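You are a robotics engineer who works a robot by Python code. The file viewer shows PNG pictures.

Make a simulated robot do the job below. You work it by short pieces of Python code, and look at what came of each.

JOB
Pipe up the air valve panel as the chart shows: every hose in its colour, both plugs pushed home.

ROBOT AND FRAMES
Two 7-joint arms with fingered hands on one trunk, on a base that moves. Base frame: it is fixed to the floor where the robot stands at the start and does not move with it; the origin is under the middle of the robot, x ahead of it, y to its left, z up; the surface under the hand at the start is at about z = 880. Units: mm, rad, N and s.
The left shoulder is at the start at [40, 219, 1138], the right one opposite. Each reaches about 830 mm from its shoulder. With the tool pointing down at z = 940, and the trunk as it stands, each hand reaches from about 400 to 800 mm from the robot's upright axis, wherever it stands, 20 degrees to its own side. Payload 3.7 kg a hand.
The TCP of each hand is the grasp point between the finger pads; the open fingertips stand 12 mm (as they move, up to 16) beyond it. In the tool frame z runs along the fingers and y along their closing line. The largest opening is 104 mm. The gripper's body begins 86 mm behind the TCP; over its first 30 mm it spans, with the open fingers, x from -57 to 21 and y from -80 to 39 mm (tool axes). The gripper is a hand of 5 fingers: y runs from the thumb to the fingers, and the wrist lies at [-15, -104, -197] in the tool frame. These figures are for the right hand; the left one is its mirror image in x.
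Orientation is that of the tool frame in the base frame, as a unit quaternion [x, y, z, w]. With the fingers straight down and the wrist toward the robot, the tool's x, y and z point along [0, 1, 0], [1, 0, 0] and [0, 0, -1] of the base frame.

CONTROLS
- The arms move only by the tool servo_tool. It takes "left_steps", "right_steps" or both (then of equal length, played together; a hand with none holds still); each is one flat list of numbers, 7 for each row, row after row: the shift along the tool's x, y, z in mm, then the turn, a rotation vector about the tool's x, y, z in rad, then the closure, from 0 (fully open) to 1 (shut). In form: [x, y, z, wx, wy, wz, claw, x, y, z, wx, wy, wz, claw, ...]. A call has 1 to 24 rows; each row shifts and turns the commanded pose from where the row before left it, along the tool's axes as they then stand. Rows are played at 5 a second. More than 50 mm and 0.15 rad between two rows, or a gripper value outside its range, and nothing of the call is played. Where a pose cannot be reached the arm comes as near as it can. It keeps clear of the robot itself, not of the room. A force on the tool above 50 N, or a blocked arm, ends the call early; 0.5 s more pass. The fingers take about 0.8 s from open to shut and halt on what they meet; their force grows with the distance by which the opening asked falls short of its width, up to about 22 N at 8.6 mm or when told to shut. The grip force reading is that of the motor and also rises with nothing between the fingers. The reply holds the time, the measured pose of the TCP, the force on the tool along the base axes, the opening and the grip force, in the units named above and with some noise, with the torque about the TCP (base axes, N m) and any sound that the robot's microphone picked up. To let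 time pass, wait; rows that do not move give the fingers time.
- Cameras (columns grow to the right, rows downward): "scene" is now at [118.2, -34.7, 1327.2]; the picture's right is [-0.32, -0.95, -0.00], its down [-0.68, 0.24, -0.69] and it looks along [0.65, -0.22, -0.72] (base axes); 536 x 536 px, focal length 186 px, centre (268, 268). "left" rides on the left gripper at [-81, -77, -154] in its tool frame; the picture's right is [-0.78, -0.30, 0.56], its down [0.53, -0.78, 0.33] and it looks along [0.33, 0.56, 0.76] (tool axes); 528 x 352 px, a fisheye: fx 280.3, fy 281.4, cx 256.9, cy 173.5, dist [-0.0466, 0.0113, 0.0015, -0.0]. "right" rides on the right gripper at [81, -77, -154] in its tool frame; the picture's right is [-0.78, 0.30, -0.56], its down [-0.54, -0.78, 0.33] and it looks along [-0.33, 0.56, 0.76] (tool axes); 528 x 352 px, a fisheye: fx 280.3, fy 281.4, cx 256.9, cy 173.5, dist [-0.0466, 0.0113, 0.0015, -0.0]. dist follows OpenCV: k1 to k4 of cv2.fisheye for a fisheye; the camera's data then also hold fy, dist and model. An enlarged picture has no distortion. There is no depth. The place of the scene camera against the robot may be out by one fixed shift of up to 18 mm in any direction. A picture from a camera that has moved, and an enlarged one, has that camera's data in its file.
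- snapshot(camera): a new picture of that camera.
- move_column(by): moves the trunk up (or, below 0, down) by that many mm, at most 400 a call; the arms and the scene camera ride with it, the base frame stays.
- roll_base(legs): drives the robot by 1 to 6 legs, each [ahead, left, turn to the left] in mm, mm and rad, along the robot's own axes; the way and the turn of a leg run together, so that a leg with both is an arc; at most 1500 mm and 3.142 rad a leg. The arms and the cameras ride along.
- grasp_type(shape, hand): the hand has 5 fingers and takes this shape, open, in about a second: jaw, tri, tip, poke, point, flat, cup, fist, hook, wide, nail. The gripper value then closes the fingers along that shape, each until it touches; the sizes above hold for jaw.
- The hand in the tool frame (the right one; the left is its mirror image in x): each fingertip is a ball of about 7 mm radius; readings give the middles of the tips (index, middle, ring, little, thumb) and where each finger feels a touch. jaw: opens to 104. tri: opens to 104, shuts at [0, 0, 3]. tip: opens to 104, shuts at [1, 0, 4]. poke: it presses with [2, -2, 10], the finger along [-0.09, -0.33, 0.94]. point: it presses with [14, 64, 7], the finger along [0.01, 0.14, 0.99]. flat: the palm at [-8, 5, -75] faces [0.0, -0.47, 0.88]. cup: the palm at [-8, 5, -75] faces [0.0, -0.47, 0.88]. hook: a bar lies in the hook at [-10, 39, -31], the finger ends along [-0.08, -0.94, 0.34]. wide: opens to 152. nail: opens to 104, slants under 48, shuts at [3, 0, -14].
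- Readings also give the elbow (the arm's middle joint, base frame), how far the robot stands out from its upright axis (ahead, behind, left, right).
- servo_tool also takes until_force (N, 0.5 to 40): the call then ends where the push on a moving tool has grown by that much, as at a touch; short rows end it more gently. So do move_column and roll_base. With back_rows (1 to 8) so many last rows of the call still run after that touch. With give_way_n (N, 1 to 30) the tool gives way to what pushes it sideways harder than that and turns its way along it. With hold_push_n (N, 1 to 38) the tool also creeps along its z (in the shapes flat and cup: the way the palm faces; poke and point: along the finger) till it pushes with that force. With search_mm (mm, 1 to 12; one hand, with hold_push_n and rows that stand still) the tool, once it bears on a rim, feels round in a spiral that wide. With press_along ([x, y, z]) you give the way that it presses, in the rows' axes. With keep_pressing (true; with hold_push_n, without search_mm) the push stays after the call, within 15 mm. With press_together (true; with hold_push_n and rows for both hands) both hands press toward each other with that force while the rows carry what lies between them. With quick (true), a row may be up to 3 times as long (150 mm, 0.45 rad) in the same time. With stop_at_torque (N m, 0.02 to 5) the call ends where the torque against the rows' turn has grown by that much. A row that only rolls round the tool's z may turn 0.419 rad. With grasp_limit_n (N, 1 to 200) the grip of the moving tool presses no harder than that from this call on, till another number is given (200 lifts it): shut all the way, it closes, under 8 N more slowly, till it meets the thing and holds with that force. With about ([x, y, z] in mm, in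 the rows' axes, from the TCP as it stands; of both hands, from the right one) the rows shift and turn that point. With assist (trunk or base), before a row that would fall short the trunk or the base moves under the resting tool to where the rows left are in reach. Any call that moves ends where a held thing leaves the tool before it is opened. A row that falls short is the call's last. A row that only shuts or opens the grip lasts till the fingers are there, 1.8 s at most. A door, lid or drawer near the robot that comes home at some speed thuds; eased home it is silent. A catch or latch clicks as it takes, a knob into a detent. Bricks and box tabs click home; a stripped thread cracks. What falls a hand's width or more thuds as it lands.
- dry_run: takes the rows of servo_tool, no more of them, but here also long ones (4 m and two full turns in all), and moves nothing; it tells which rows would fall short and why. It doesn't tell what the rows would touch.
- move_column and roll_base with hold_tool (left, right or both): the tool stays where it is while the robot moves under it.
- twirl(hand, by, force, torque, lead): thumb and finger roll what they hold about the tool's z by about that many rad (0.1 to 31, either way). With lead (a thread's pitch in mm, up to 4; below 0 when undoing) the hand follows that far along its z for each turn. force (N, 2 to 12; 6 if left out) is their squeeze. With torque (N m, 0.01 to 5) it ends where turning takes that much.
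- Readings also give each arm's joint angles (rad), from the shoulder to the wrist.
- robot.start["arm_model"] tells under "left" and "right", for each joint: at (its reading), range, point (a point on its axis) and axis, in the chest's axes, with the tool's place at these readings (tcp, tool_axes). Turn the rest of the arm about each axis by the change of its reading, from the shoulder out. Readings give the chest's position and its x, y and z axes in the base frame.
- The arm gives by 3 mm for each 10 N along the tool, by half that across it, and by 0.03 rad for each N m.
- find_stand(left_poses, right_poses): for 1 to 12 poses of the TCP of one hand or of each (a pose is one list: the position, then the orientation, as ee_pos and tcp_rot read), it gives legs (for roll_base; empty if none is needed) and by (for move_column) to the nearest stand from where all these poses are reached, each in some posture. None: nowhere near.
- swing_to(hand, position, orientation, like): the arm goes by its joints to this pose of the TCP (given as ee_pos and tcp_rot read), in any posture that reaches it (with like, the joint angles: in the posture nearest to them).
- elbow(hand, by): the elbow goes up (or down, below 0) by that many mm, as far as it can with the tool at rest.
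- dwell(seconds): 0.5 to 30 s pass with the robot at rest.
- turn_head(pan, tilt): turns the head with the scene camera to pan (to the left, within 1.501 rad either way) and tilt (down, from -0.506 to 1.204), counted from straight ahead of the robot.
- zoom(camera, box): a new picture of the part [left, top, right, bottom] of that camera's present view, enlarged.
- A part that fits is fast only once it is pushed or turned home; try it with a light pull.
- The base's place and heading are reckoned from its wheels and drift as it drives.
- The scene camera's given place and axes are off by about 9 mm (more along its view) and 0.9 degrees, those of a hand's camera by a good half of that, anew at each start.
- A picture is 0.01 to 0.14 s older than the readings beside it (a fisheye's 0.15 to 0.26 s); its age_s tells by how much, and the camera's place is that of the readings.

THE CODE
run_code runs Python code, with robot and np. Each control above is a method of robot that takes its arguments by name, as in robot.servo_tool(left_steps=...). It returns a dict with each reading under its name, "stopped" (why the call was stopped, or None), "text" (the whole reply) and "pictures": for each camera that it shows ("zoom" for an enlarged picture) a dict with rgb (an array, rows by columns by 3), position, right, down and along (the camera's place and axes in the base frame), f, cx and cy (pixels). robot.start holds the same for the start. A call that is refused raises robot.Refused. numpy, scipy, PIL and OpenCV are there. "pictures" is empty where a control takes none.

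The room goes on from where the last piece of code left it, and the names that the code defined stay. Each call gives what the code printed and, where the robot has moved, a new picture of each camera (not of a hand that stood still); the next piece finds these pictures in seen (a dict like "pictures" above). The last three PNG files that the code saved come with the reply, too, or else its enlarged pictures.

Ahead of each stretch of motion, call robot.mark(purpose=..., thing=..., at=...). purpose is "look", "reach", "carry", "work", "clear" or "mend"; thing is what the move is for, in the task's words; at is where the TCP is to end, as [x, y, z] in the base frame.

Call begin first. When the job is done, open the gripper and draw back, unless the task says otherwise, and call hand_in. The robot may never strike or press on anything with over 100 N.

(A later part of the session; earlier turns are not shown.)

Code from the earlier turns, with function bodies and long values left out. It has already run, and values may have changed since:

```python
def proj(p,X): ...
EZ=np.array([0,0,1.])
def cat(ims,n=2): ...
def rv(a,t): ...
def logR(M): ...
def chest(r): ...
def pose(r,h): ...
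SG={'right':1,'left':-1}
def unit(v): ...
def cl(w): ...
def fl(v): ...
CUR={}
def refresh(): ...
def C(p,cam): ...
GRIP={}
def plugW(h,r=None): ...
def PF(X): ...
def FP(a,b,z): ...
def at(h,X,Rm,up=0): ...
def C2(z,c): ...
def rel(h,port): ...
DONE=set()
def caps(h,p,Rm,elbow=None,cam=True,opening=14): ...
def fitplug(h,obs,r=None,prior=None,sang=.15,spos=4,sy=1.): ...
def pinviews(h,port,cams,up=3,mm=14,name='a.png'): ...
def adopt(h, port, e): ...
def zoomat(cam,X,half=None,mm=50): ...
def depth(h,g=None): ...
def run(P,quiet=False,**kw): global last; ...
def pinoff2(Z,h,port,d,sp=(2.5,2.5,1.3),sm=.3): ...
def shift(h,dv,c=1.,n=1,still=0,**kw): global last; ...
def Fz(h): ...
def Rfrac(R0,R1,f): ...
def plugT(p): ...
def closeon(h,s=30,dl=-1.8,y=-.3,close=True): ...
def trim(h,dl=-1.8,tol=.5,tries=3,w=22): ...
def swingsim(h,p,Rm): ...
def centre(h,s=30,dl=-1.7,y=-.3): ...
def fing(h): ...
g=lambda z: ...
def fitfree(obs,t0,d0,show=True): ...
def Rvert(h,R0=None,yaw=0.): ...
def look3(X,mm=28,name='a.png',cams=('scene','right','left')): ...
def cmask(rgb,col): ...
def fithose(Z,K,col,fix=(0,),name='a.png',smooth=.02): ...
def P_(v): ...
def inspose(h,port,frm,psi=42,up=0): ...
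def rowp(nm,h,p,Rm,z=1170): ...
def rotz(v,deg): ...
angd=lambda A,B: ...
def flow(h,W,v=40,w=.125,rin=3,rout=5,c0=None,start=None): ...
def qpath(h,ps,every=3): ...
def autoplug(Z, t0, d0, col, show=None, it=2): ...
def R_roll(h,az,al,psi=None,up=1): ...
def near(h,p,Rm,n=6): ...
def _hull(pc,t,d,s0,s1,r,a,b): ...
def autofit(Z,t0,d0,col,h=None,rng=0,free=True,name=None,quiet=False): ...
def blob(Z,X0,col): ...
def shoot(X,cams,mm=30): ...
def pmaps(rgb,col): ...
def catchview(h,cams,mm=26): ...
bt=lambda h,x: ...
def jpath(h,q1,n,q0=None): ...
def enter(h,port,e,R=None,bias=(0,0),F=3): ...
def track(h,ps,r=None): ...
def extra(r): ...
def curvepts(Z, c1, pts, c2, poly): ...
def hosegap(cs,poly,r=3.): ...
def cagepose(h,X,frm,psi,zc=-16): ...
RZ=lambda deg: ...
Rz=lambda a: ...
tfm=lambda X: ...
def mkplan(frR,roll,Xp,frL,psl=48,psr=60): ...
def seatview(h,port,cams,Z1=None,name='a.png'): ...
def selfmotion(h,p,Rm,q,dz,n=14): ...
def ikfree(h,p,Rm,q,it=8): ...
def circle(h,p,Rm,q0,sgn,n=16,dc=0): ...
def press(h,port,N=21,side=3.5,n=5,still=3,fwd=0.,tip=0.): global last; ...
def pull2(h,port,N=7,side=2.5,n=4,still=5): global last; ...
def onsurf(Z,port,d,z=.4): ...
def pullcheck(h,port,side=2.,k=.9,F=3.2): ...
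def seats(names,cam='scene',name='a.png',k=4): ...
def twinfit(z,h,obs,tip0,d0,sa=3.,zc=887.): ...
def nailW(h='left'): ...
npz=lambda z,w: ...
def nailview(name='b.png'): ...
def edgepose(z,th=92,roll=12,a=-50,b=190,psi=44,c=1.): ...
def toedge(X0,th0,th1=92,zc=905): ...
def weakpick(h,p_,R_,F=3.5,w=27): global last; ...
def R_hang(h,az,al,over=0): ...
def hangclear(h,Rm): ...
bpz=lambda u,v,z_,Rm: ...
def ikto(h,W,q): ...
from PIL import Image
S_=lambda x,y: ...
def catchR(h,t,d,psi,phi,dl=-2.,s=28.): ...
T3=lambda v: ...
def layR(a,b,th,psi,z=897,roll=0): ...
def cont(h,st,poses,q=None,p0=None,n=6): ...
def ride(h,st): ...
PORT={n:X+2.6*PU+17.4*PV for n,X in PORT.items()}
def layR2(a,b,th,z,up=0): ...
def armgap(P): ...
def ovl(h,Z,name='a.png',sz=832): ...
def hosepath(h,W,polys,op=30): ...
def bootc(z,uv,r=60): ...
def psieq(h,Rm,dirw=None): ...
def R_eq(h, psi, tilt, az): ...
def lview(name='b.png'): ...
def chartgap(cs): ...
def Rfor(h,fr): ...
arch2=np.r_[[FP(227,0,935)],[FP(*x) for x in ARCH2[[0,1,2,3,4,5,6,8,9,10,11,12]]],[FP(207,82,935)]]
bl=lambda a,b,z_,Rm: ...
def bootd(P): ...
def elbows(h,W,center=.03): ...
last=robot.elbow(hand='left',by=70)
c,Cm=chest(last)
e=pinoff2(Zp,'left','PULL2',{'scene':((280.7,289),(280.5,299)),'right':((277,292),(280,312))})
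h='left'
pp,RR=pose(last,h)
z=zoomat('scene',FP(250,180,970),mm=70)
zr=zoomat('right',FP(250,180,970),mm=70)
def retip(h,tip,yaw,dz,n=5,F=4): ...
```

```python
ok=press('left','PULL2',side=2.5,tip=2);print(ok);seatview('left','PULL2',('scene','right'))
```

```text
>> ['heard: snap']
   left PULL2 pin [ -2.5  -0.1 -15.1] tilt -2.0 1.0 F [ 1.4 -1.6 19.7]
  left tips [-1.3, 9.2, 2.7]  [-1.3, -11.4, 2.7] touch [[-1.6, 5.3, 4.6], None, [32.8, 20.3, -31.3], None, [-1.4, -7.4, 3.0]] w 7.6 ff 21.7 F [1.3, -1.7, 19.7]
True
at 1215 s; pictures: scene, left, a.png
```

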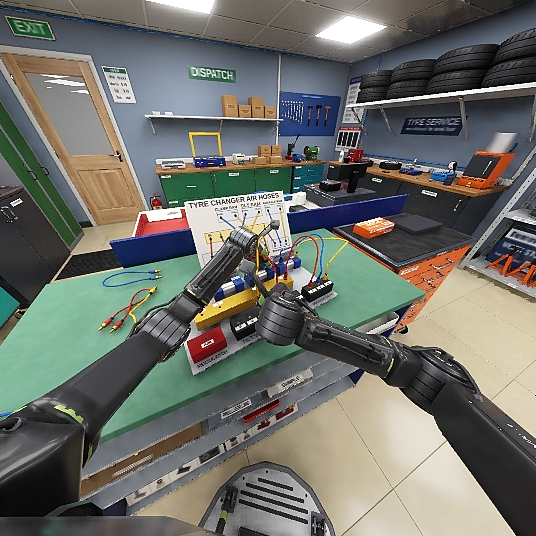

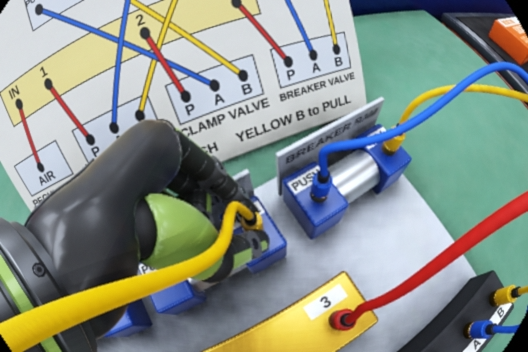

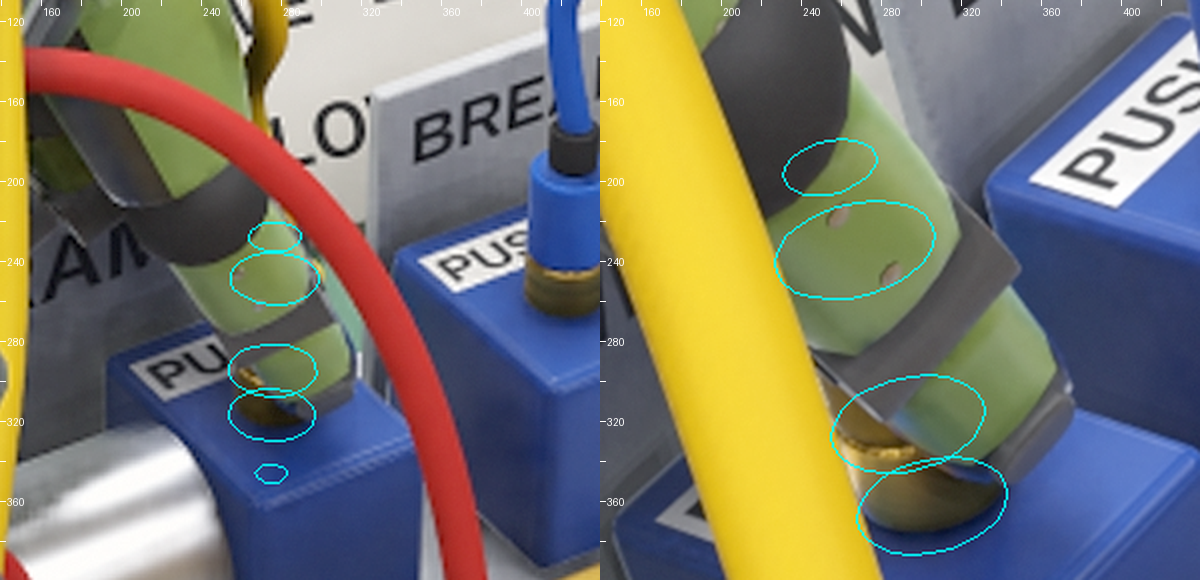

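```python
Z1=zoomat('right',PORT['PULL2']+16*EZ,mm=30)
pullcheck('left','PULL2',side=2,k=.3 if False else .9) if False else None
print(Fz('left'))
```

```text
17.74
at 1215 s; pictures: 4001_zoom.png
```

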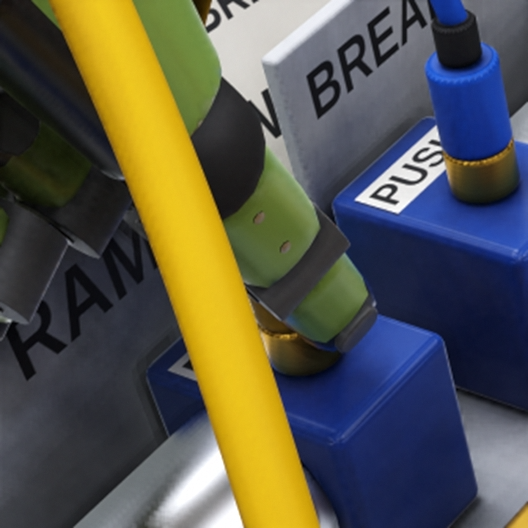

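```python
pullcheck('left','PULL2',side=2,k=.8);seatview('left','PULL2',('right','scene'),Z1=Z1)
```

```text
pull F 0.5 rise 0.9
  pull F -2.3 rise 1.2
   left PULL2 pin [ -2.6   0.1 -13.9] tilt -2.7 0.0 F [ 1.8 -0.4 -2.9]
  left tips [-1.3, 9.2, 2.7]  [0.5, -13.1, 2.5] touch [[-1.0, 5.8, 4.5], None, None, None, [-1.2, -8.0, 3.4]] w 7.6 ff 21.8 F [1.8, -0.5, -2.9]
at 1218 s; pictures: scene, a.png
```

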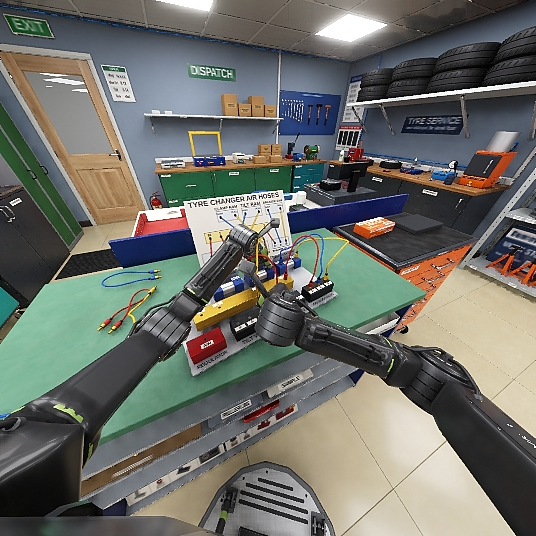

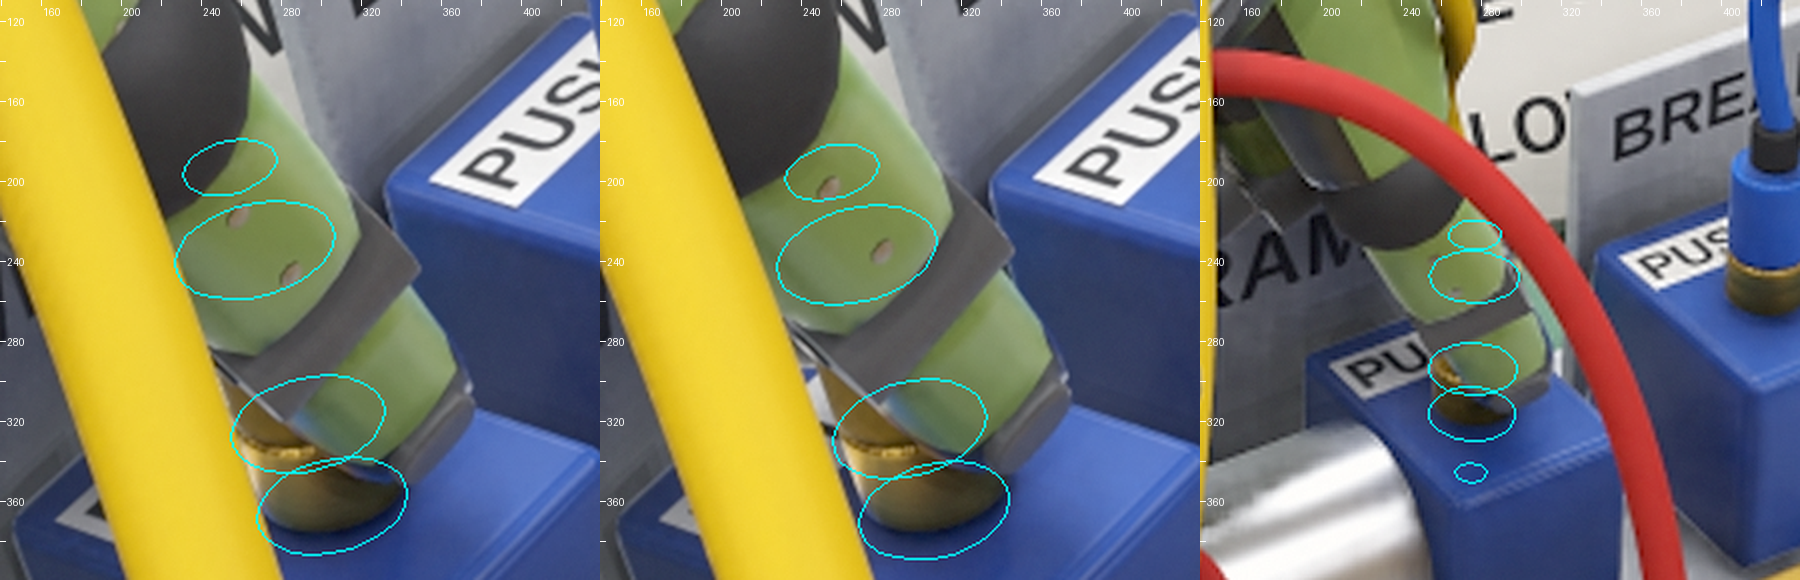

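```python
DONE.add('PULL2');h='left';c,Cm=chest(last);pp,RR=pose(last,h)
def campix(h,p,Rm,X):
    p0,R0=pose(last,h);pc=dict(C(CUR[h],h));M=Rm@R0.T
    for k in('right','down','along'): pc[k]=M@np.array(pc[k])
    pc['position']=p+M@(np.array(pc['position'])-p0);return proj(pc,X).round(),round(np.linalg.norm(X-pc['position'])),PF(pc['position']).round()
refresh()
Rp=edgepose(896,35,8,-50,152,42)[1]
for X_,f in(((120,165,1030),.3),((60,160,1030),.6),((0,150,1010),.9),((-50,152,990),1.)):
    Rm=Rfrac(RR,Rp,f);print(X_,campix(h,FP(*X_),Rm,PORT['B1']),campix(h,FP(*X_),Rm,FP(-50,152,896))[0])
print(np.degrees(np.linalg.norm(logR(RR.T@Rp))))
Zh={'scene':zoomat('scene',FP(220,70,1090),mm=130),'right':CUR['right']}
cat([Image.fromarray(Zh['scene']['rgb']).resize((900,900),Image.LANCZOS),Image.fromarray(CUR['right']['rgb']).crop((60,0,360,300)).resize((900,900),Image.LANCZOS)],2).save('a.png')
```

```text
(120, 165, 1030) (array([480., 268.]), 259, array([  55.,   47., 1160.])) [238. 438.]
(60, 160, 1030) (array([430.,  98.]), 300, array([ -77.,   52., 1099.])) [398. 397.]
(0, 150, 1010) (array([300.,  90.]), 382, array([-182.,  115., 1039.])) [428. 245.]
(-50, 152, 990) (array([257., 120.]), 436, array([-236.,  149., 1015.])) [369. 208.]
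148.73943017061353
at 1218 s; pictures: a.png
```

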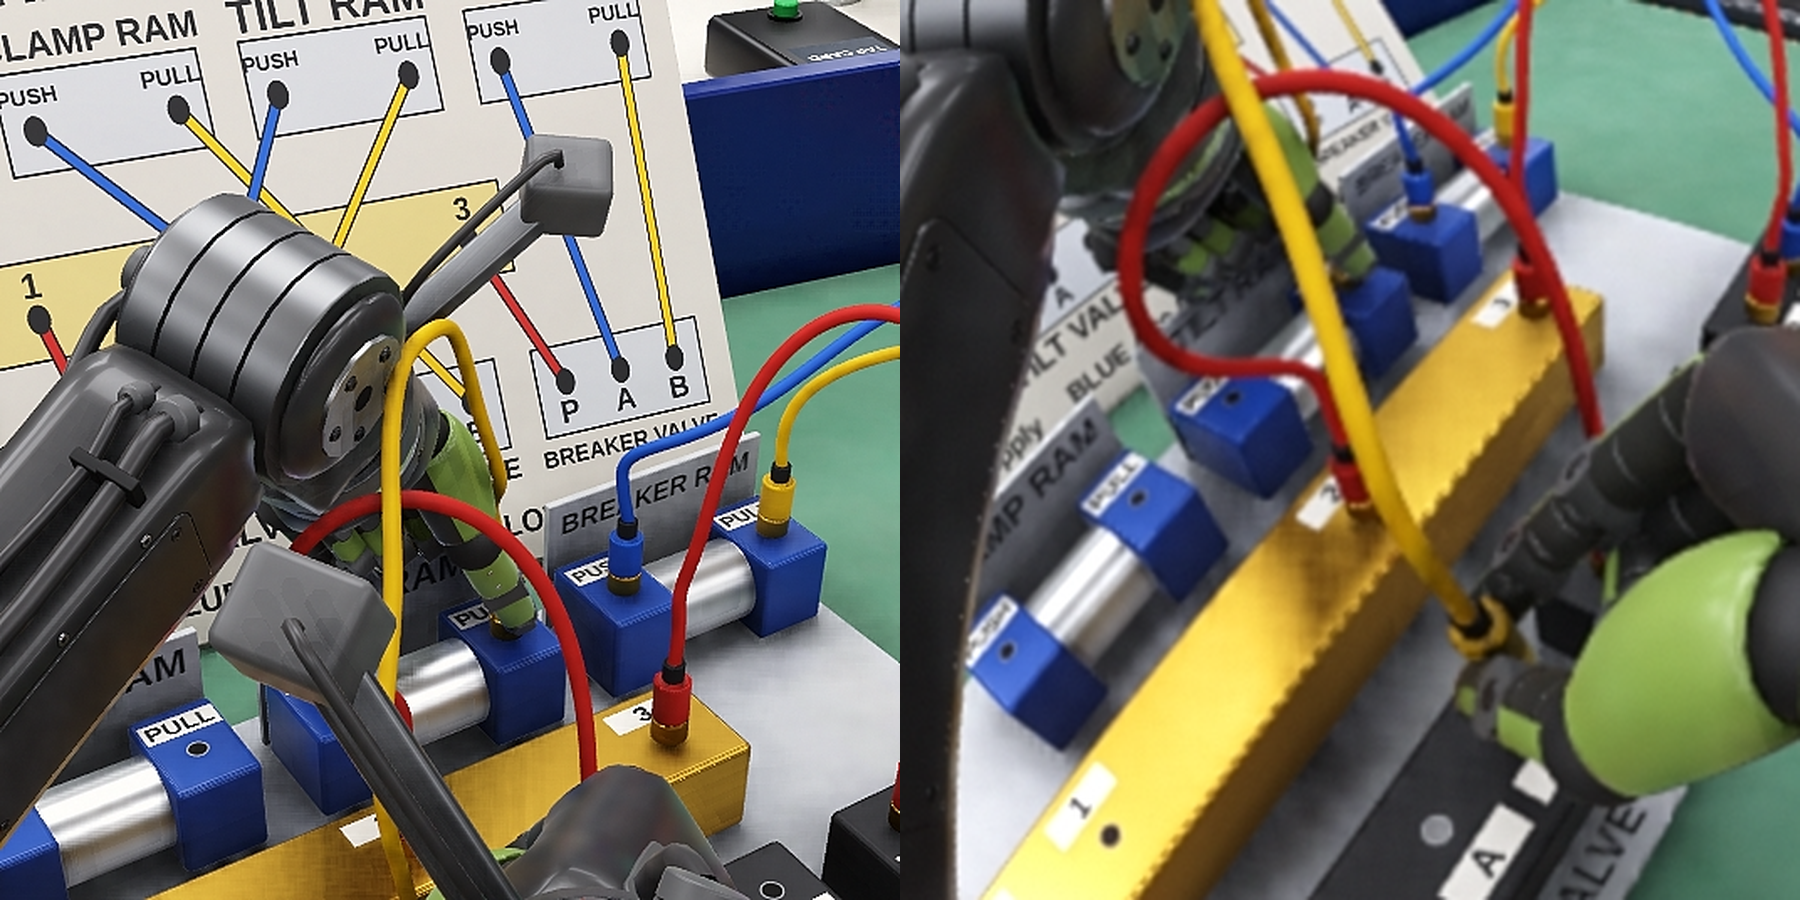

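```python
n_=unit(RR[:,2]*[1,1,0]);Rm=Rfrac(RR,Rp,.42)
shift(h,-2.0*EZ,c=cl(21),n=1,still=1);pp,RR=pose(last,h)
W=flow(h,[(pp+9*EZ-14*n_,RR,cl(22)),(pp+30*EZ-70*n_,RR,cl(24)),(FP(130,172,1025),Rfrac(RR,Rp,.15),cl(27)),(FP(70,160,1040),Rm,cl(27))],v=32,rin=2,rout=4);print(len(W))
track(h,W);elbows(h,W,0.);hosepath(h,W,[arch2],op=24);print(min(armgap({h:W})))
```

```text
15
  track left end [ 0.48  1.1  -0.22  1.97  1.23 -0.88  0.12] min margin 0.53 maxerr 0.0 elbow over table z 1015
[[ 420  361  264  195  160]
 [  96  108  100   80   66]
 [1018 1014 1009 1019 1031]]
[[  19   39   61   64   62   71   80   88   98  108  112  114  115  115
   115]
 [ 972  973  974  971  968  968  971  975  980  987  995 1001 1005 1007
  1008]]
76
at 1219 s; pictures: scene, left
```

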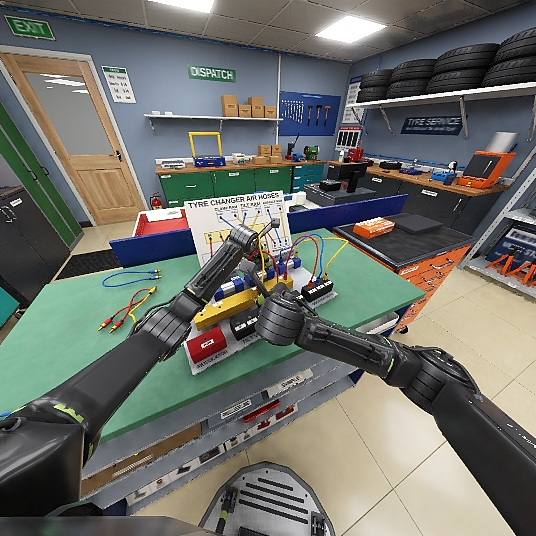

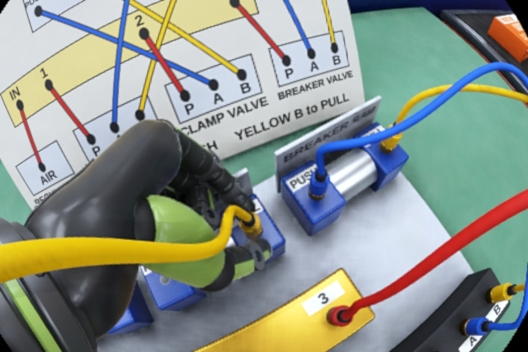

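```python
PRa=flow('right',[at('right',PORT['B1'],Rvert('right'),6)],v=4,rin=1,rout=2);PRa=[(*pose(last,'right'),1.)]*(len(W)-len(PRa))+PRa
robot.mark(purpose='clear',thing='plug in PULL2',at=fl(W[-1][0]))
run({h:W,'right':PRa});fing('right');rel('right','B1');refresh()
X=plugW('right')[0]-25*plugW('right')[1];Zr={'left':zoomat('left',X,mm=32),'right':zoomat('right',X,mm=28)};ovl('right',Zr,'b.png')
Zp=pinviews('right','B1',('left',),up=5)
```

```text
left err [-0.4  5.1 -1.4] rot 0.004
   right err [-1.8 -0.1 -1.9] rot 0.004
  right tips [2.1, 7.4, 2.7]  [4.9, -10.3, 2.3] touch [[1.5, 8.1, 3.1], None, None, None, [3.8, -4.3, 1.6]] w 8.0 ff 22.3 F [1.0, -0.3, 0.7]
   right B1 pin [-1.8 -0.3  4.1] tilt -0.1 -0.2 F [ 1.  -0.2  0.7]
at 1223 s; pictures: scene, right, left, b.png, a.png
```

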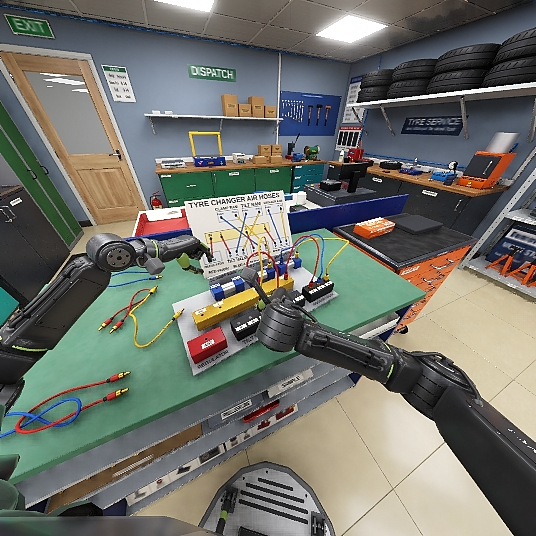

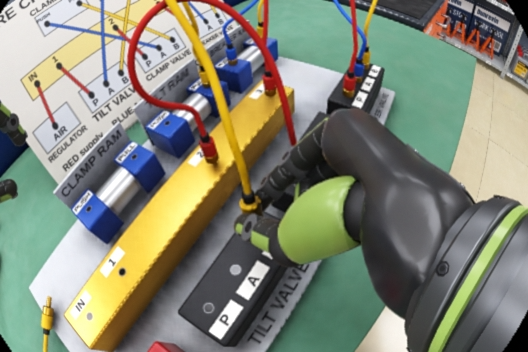

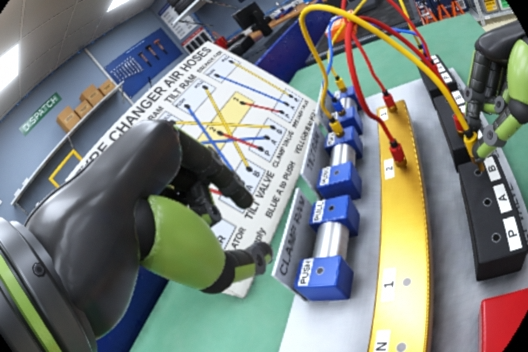

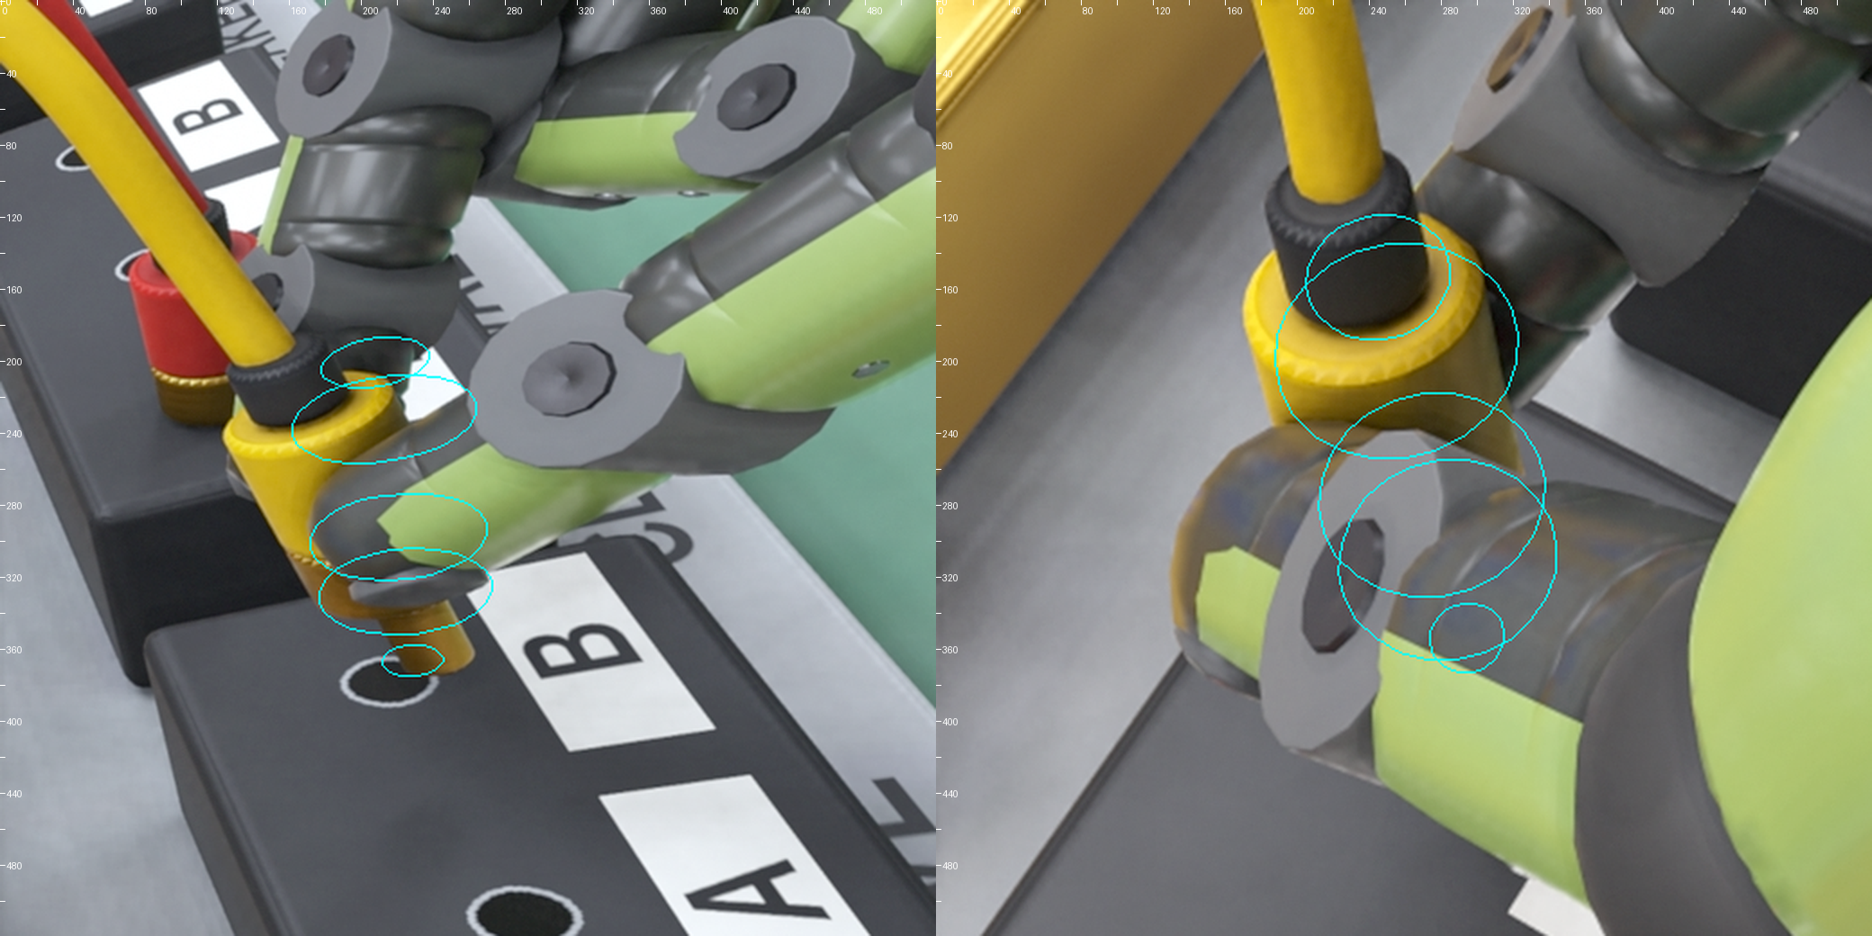

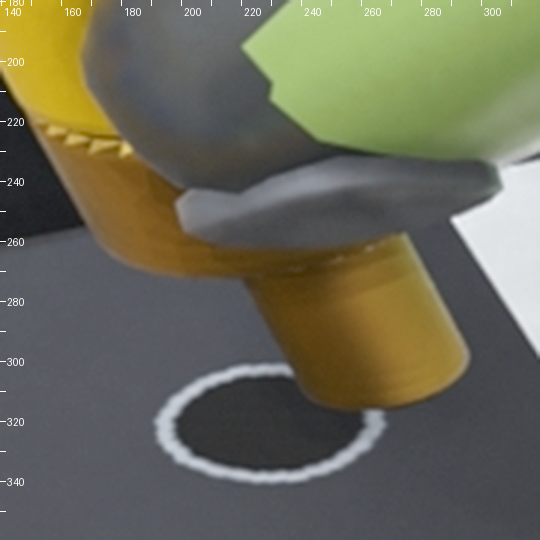

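```python
h='right'
fitplug(h,[(Zr['left'],'left',0,(244,361)),(Zr['left'],'left',47,(154,200)),(Zr['right'],'right',47,(226,108)),(Zr['right'],'right',40,(237,162))],sy=1.5,spos=4,sang=.4);depth(h);rel(h,'B1')
e=pinoff2(Zp,h,'B1',{'left':((268,303),(230,321))})
ovl('right',Zr,'b.png')
R2=Rvert(h);p2=at(h,PORT['B1'],R2,-13)[0];print([PF(p2+R2@np.array(x)).round().astype(int).tolist() for x in last['right_fingertips'][1:4]+[[-47,10,-39]]],cont(h,(c,Cm),[(p2,R2)]))
```

```text
right tip [-20.8  -0.8  23.5] centre [2.4 2.4 4.8] y0 0.2 psi 51.2 side -6.1 res/sigma [ 0.1  0.1  1.   0.5 -1.1 -0.7 -0.6 -1.5]
   right depth offset 1.9 (+ is outward), grip 29.0 from tip, y 2.3
   right B1 pin [-2.1 -2.5  5.4] tilt -4.7 -10.6 F [ 1.  -0.2  0.7]
pin offset [-3.  -3.8  5.2] model [-2.1 -2.5  5.4] res/sig [-0.3 -0.5 -0.1 -0.1 -0. ] sd [1.1 0.4 1.2]
[[172, -55, 977], [175, -72, 969], [178, -84, 963], [191, -61, 937]] ([0.32], array([ 0.6,  0.1, -1.1,  2. , -0.4, -1.5,  2. ]))
at 1223 s; pictures: b.png
```

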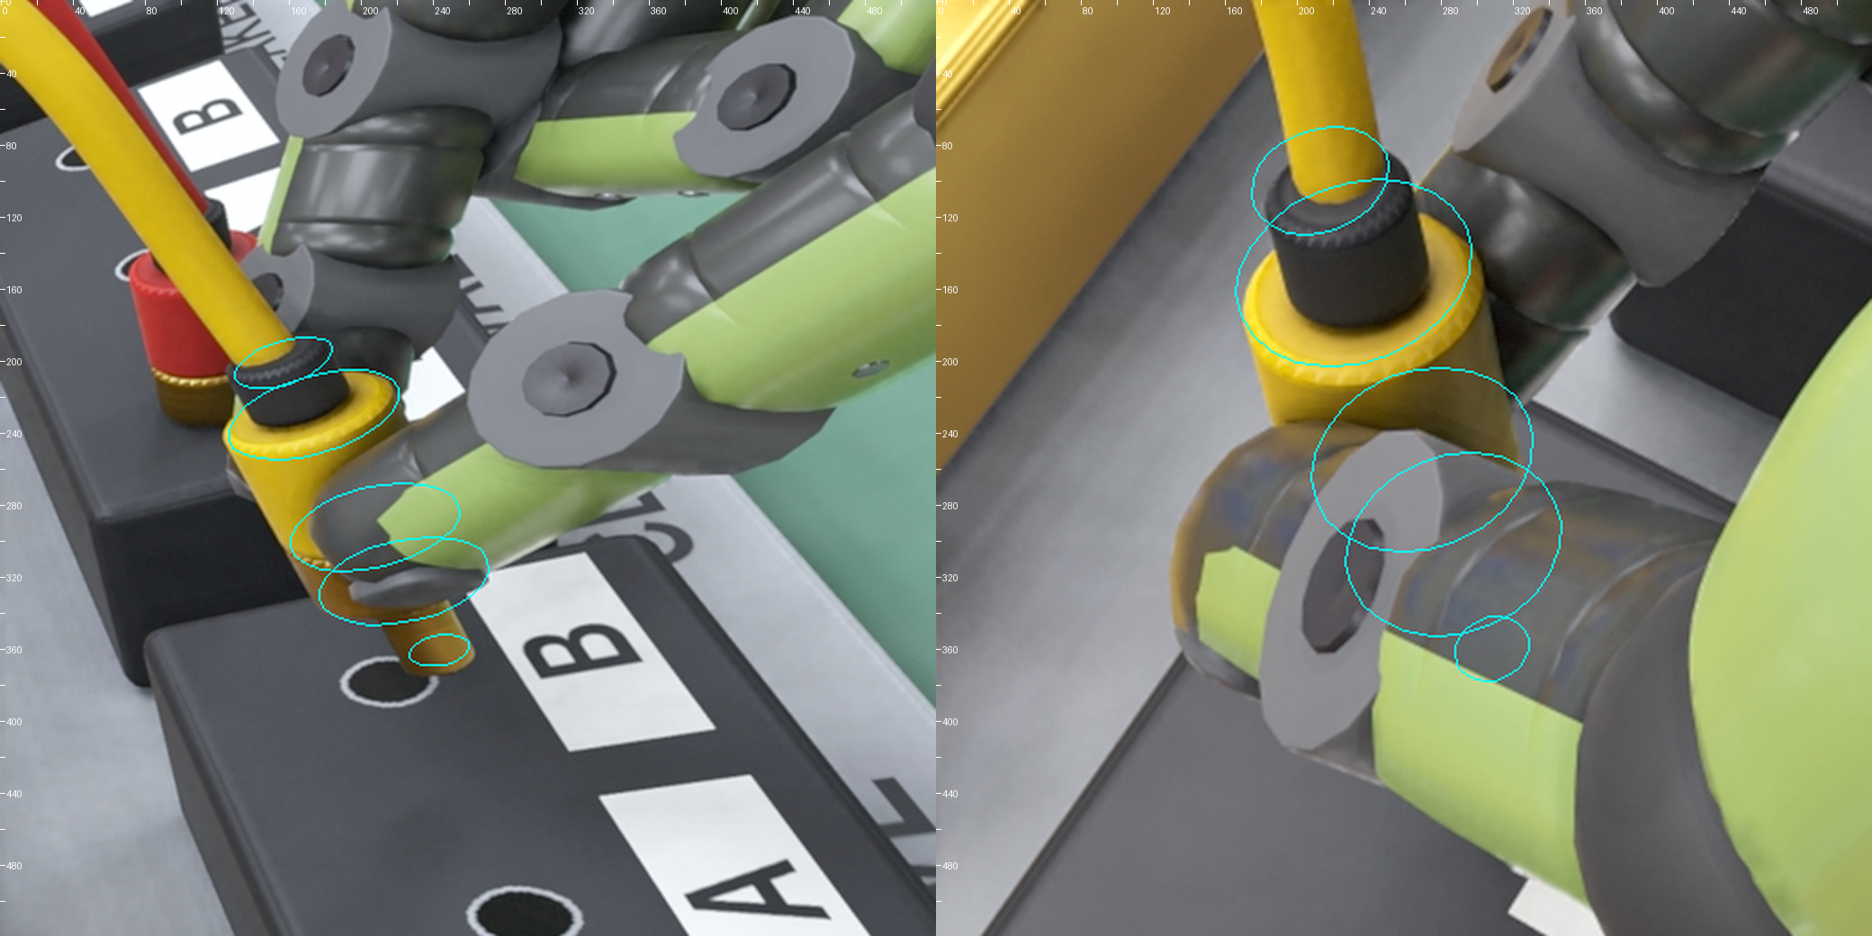

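```python
adopt(h,'B1',e);R2=Rfrac(pose(last,h)[1],Rvert(h),.9)
robot.mark(purpose='carry',thing='plug for B1',at=fl(at(h,PORT['B1'],R2,3)[0]))
run({h:flow(h,[at(h,PORT['B1'],R2,3.2)],v=5,w=.06,rin=1,rout=2)});fing(h);rel(h,'B1');refresh()
X=plugW('right')[0]-25*plugW('right')[1];Zr={'left':zoomat('left',X,mm=32),'right':zoomat('right',X,mm=28)};ovl('right',Zr,'b.png')
Zp=pinviews('right','B1',('left','scene'),up=3)
```

```text
right err [-0.7 -0.3  0.9] rot 0.001
  right tips [2.1, 7.4, 2.7]  [-0.6, -10.0, 1.9] touch [[2.3, 8.4, 3.2], None, None, None, [-0.7, -5.4, 2.7]] w 7.2 ff 21.8 F [-0.3, 0.4, 0.2]
   right B1 pin [-0.7 -0.3  4.1] tilt -0.5 -1.1 F [-0.3  0.4  0.2]
at 1224 s; pictures: scene, right, b.png, a.png
```

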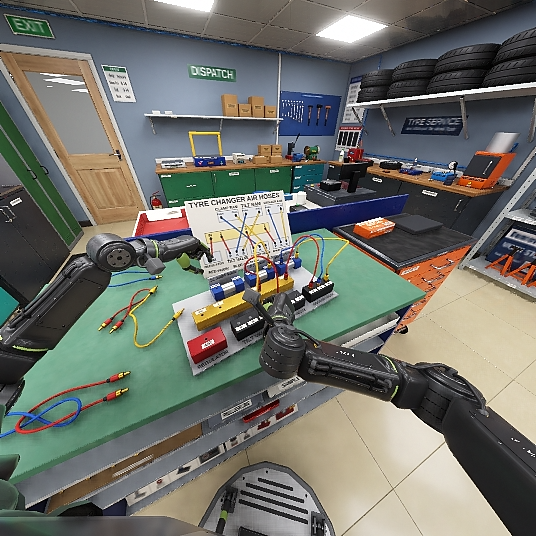

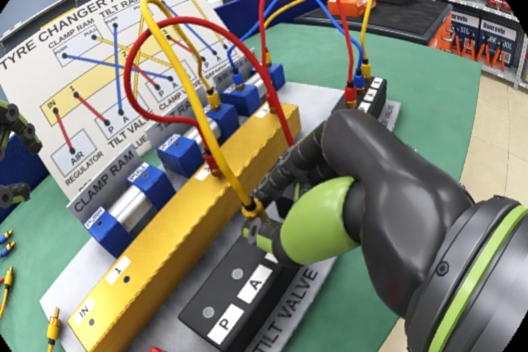

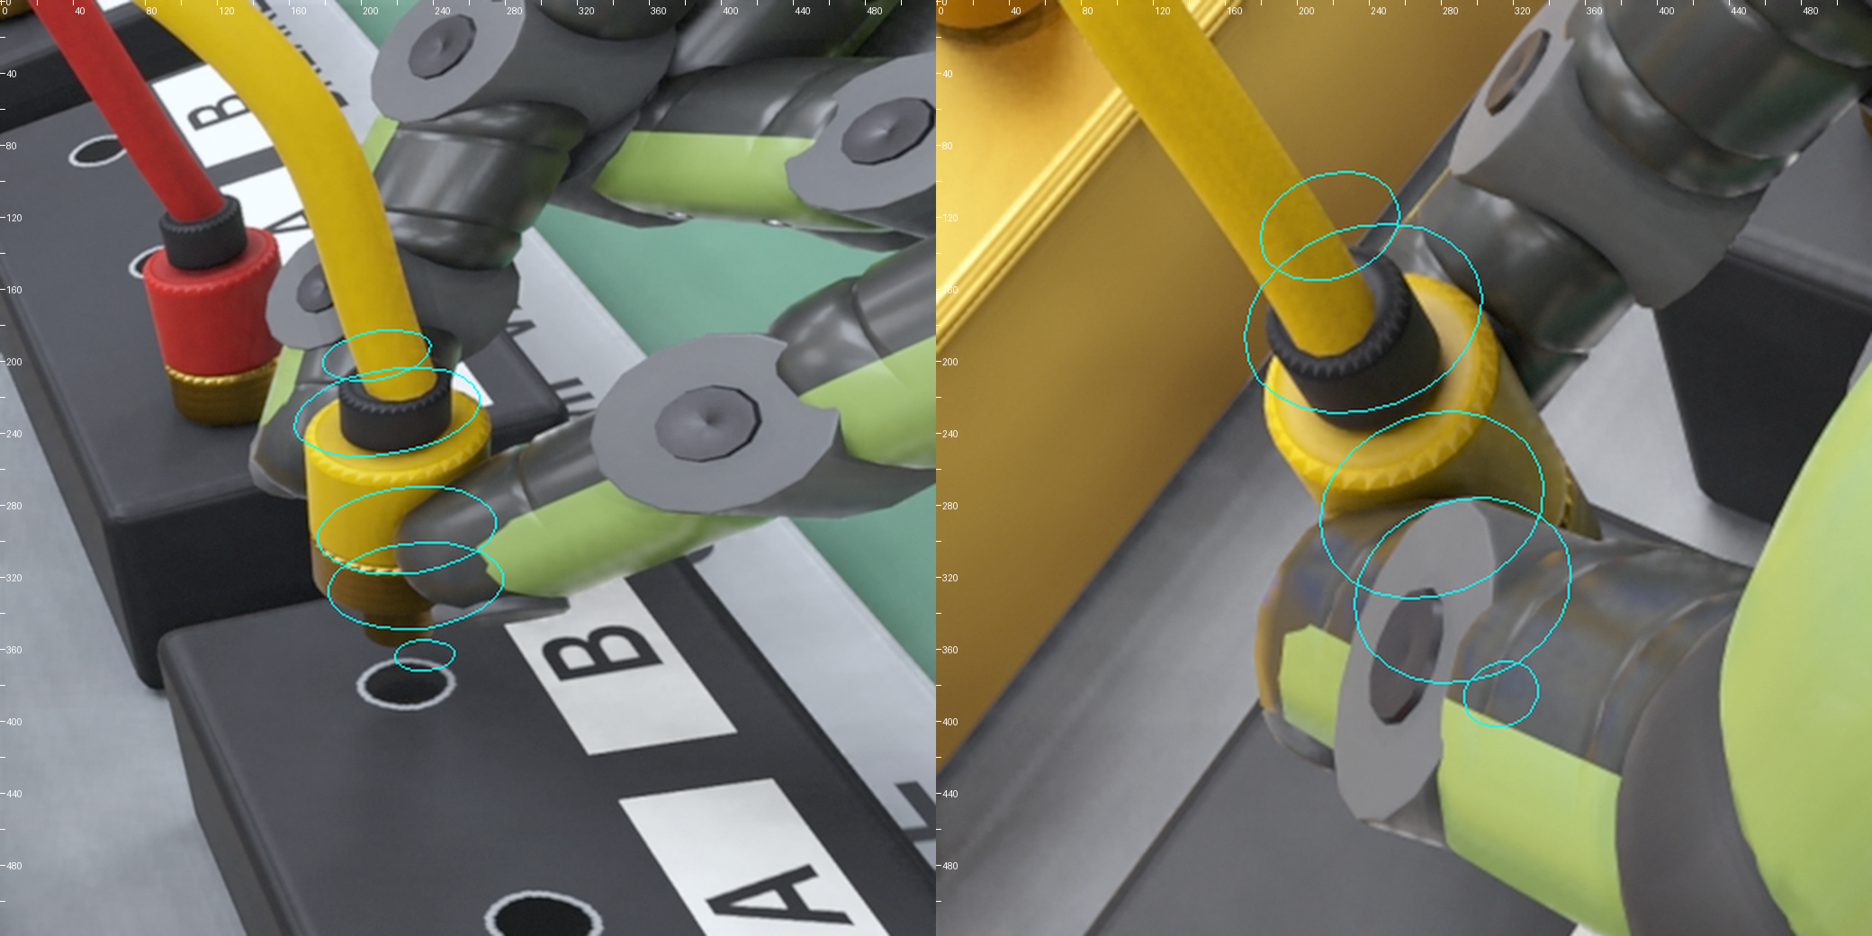

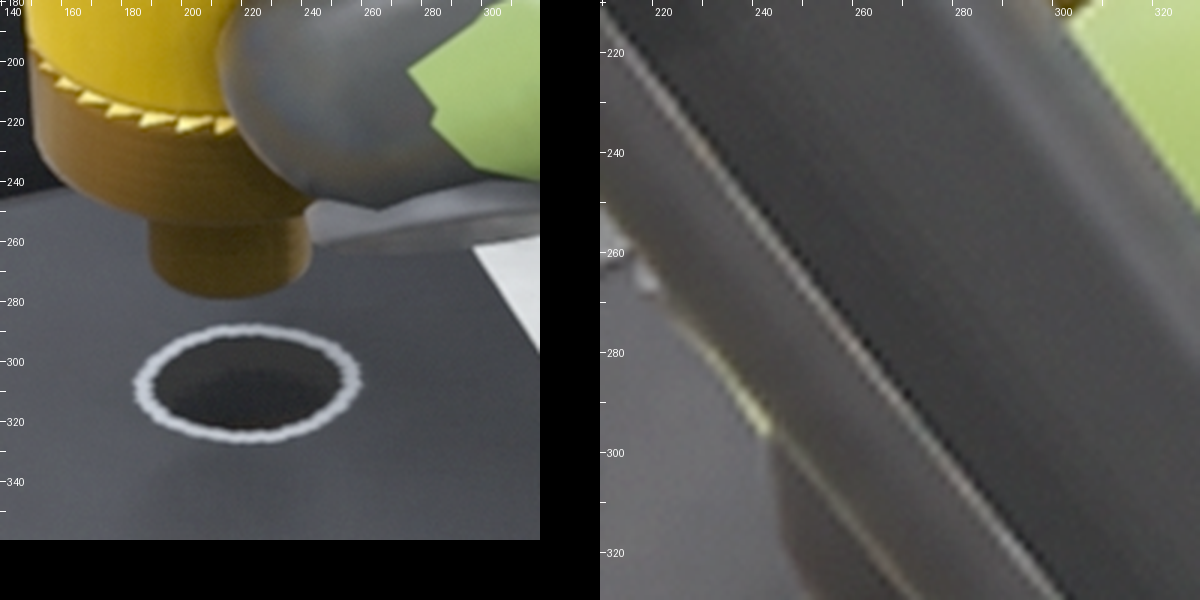

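```python
def fit2(h,obs,port,hole,**kw):
    # correct the other camera's readings by where it sees the port
    out=[]
    for z,k,s_,uv in obs:
        if k in hole and k!=h: uv=np.array(uv,float)-(np.array(hole[k])-proj(C2(z,k),PORT[port]))
        out.append((z,k,s_,uv))
    fitplug(h,out,**kw);depth(h);return rel(h,port)
print(proj(C(Zr['left'],'left'),PORT['B1']))
e=fit2(h,[(Zr['left'],'left',0,(221.5,350)),(Zr['left'],'left',47,(219,215)),(Zr['right'],'right',47,(224,173)),(Zr['right'],'right',40,(248,212))],'B1',{'left':(225.5,379.5)},sy=1.5,spos=4,sang=.4);ovl('right',Zr,'b.png')
e=pinoff2(Zp,h,'B1',{'left':((216.5,265),(222.5,307))})
```

```text
[233.9 375.2]
right tip [-24.7   4.2  22.1] centre [-0.8  1.1  4.3] y0 0.1 psi 53.3 side 5.9 res/sigma [ 0.   0.1  0.5  0.5 -0.4 -0.5 -0.4 -1.1]
   right depth offset -0.5 (+ is outward), grip 31.5 from tip, y 1.0
   right B1 pin [ 6.  -1.3  2.9] tilt 11.5 -0.1 F [-0.3  0.4  0.2]
pin offset [ 5.7 -1.2  2.8] model [ 6.  -1.3  2.9] res/sig [-0.1  0.  -0.1  0.  -0. ] sd [1.1 0.4 1.2]
at 1224 s; pictures: b.png
```

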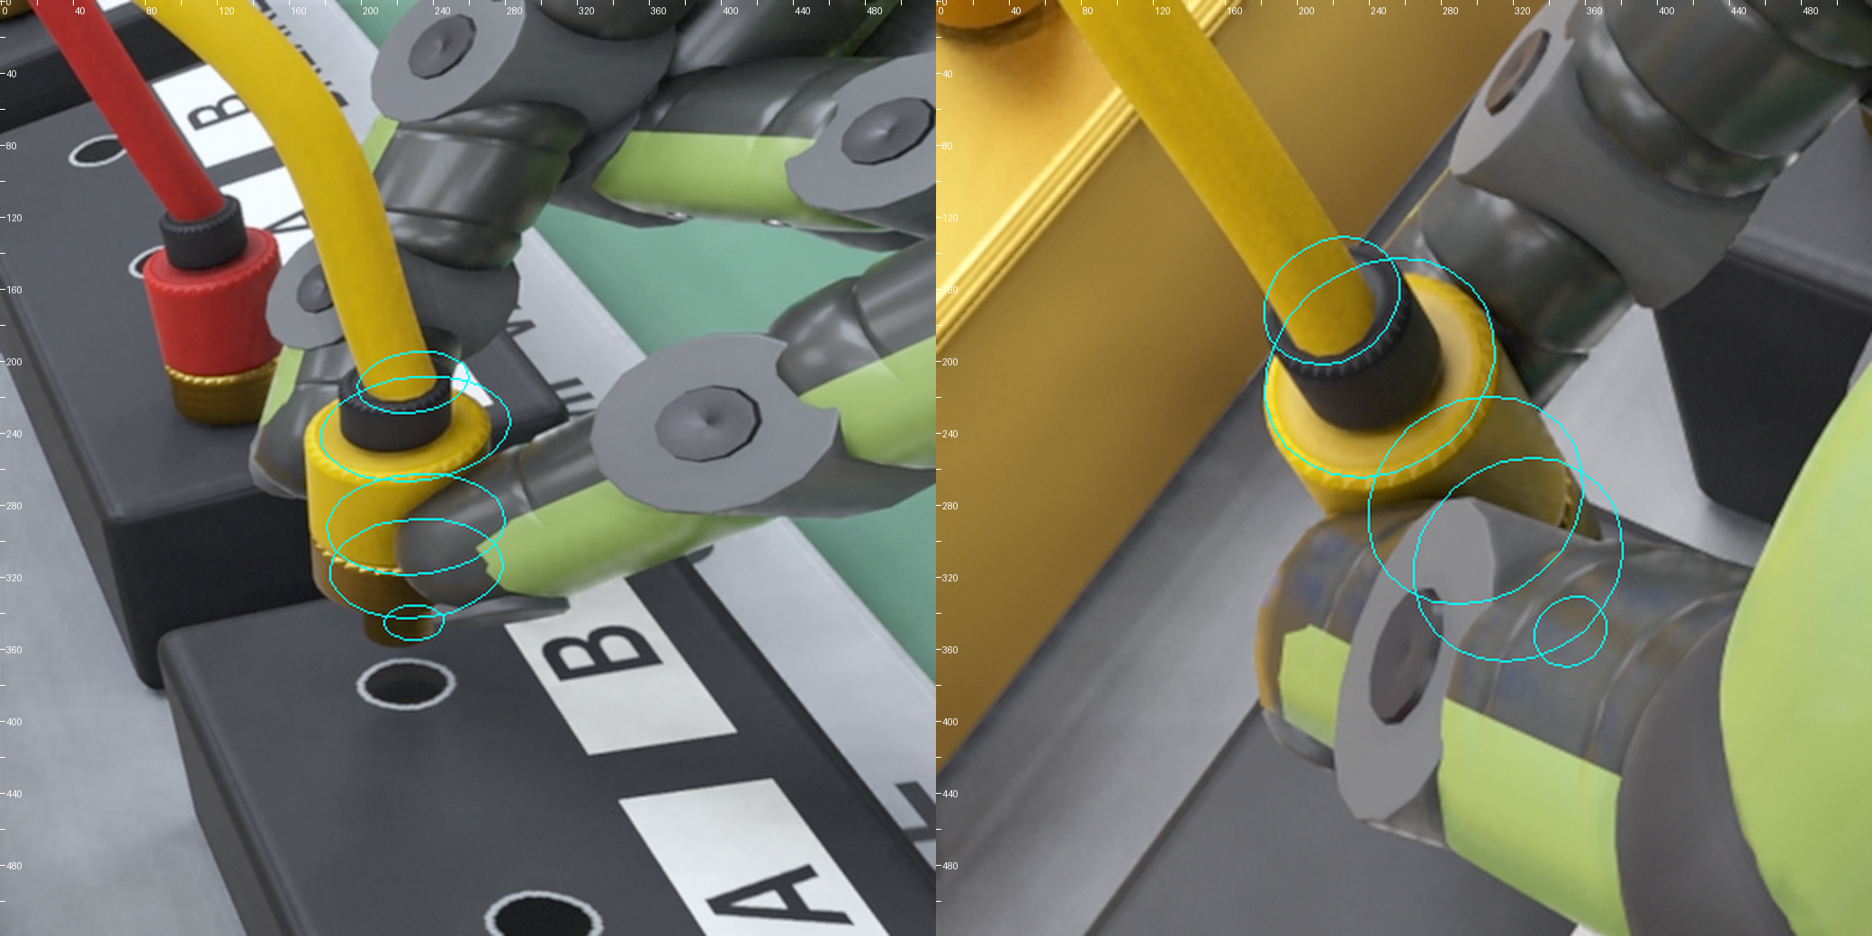

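```python
adopt(h,'B1',e);R2=Rfrac(pose(last,h)[1],Rvert(h),.8)
run({h:flow(h,[at(h,PORT['B1'],R2,2.8)],v=5,w=.06,rin=1,rout=2)});fing(h);rel(h,'B1');refresh()
X=plugW('right')[0]-25*plugW('right')[1];Zr={'left':zoomat('left',X,mm=32),'right':zoomat('right',X,mm=28)};ovl('right',Zr,'b.png')
Zp=pinviews('right','B1',('left',),up=3)
```

```text
right err [1.2 0.6 0.5] rot 0.002
  right tips [2.1, 7.4, 2.7]  [0.8, -9.8, 1.7] touch [[2.2, 7.4, 2.3], None, None, None, [0.9, -4.4, 1.7]] w 7.5 ff 22.1 F [0.0, -0.8, 0.2]
   right B1 pin [1.2 0.6 3.3] tilt 2.3 0.1 F [ 0.  -0.8  0.2]
at 1226 s; pictures: scene, right, b.png, a.png
```

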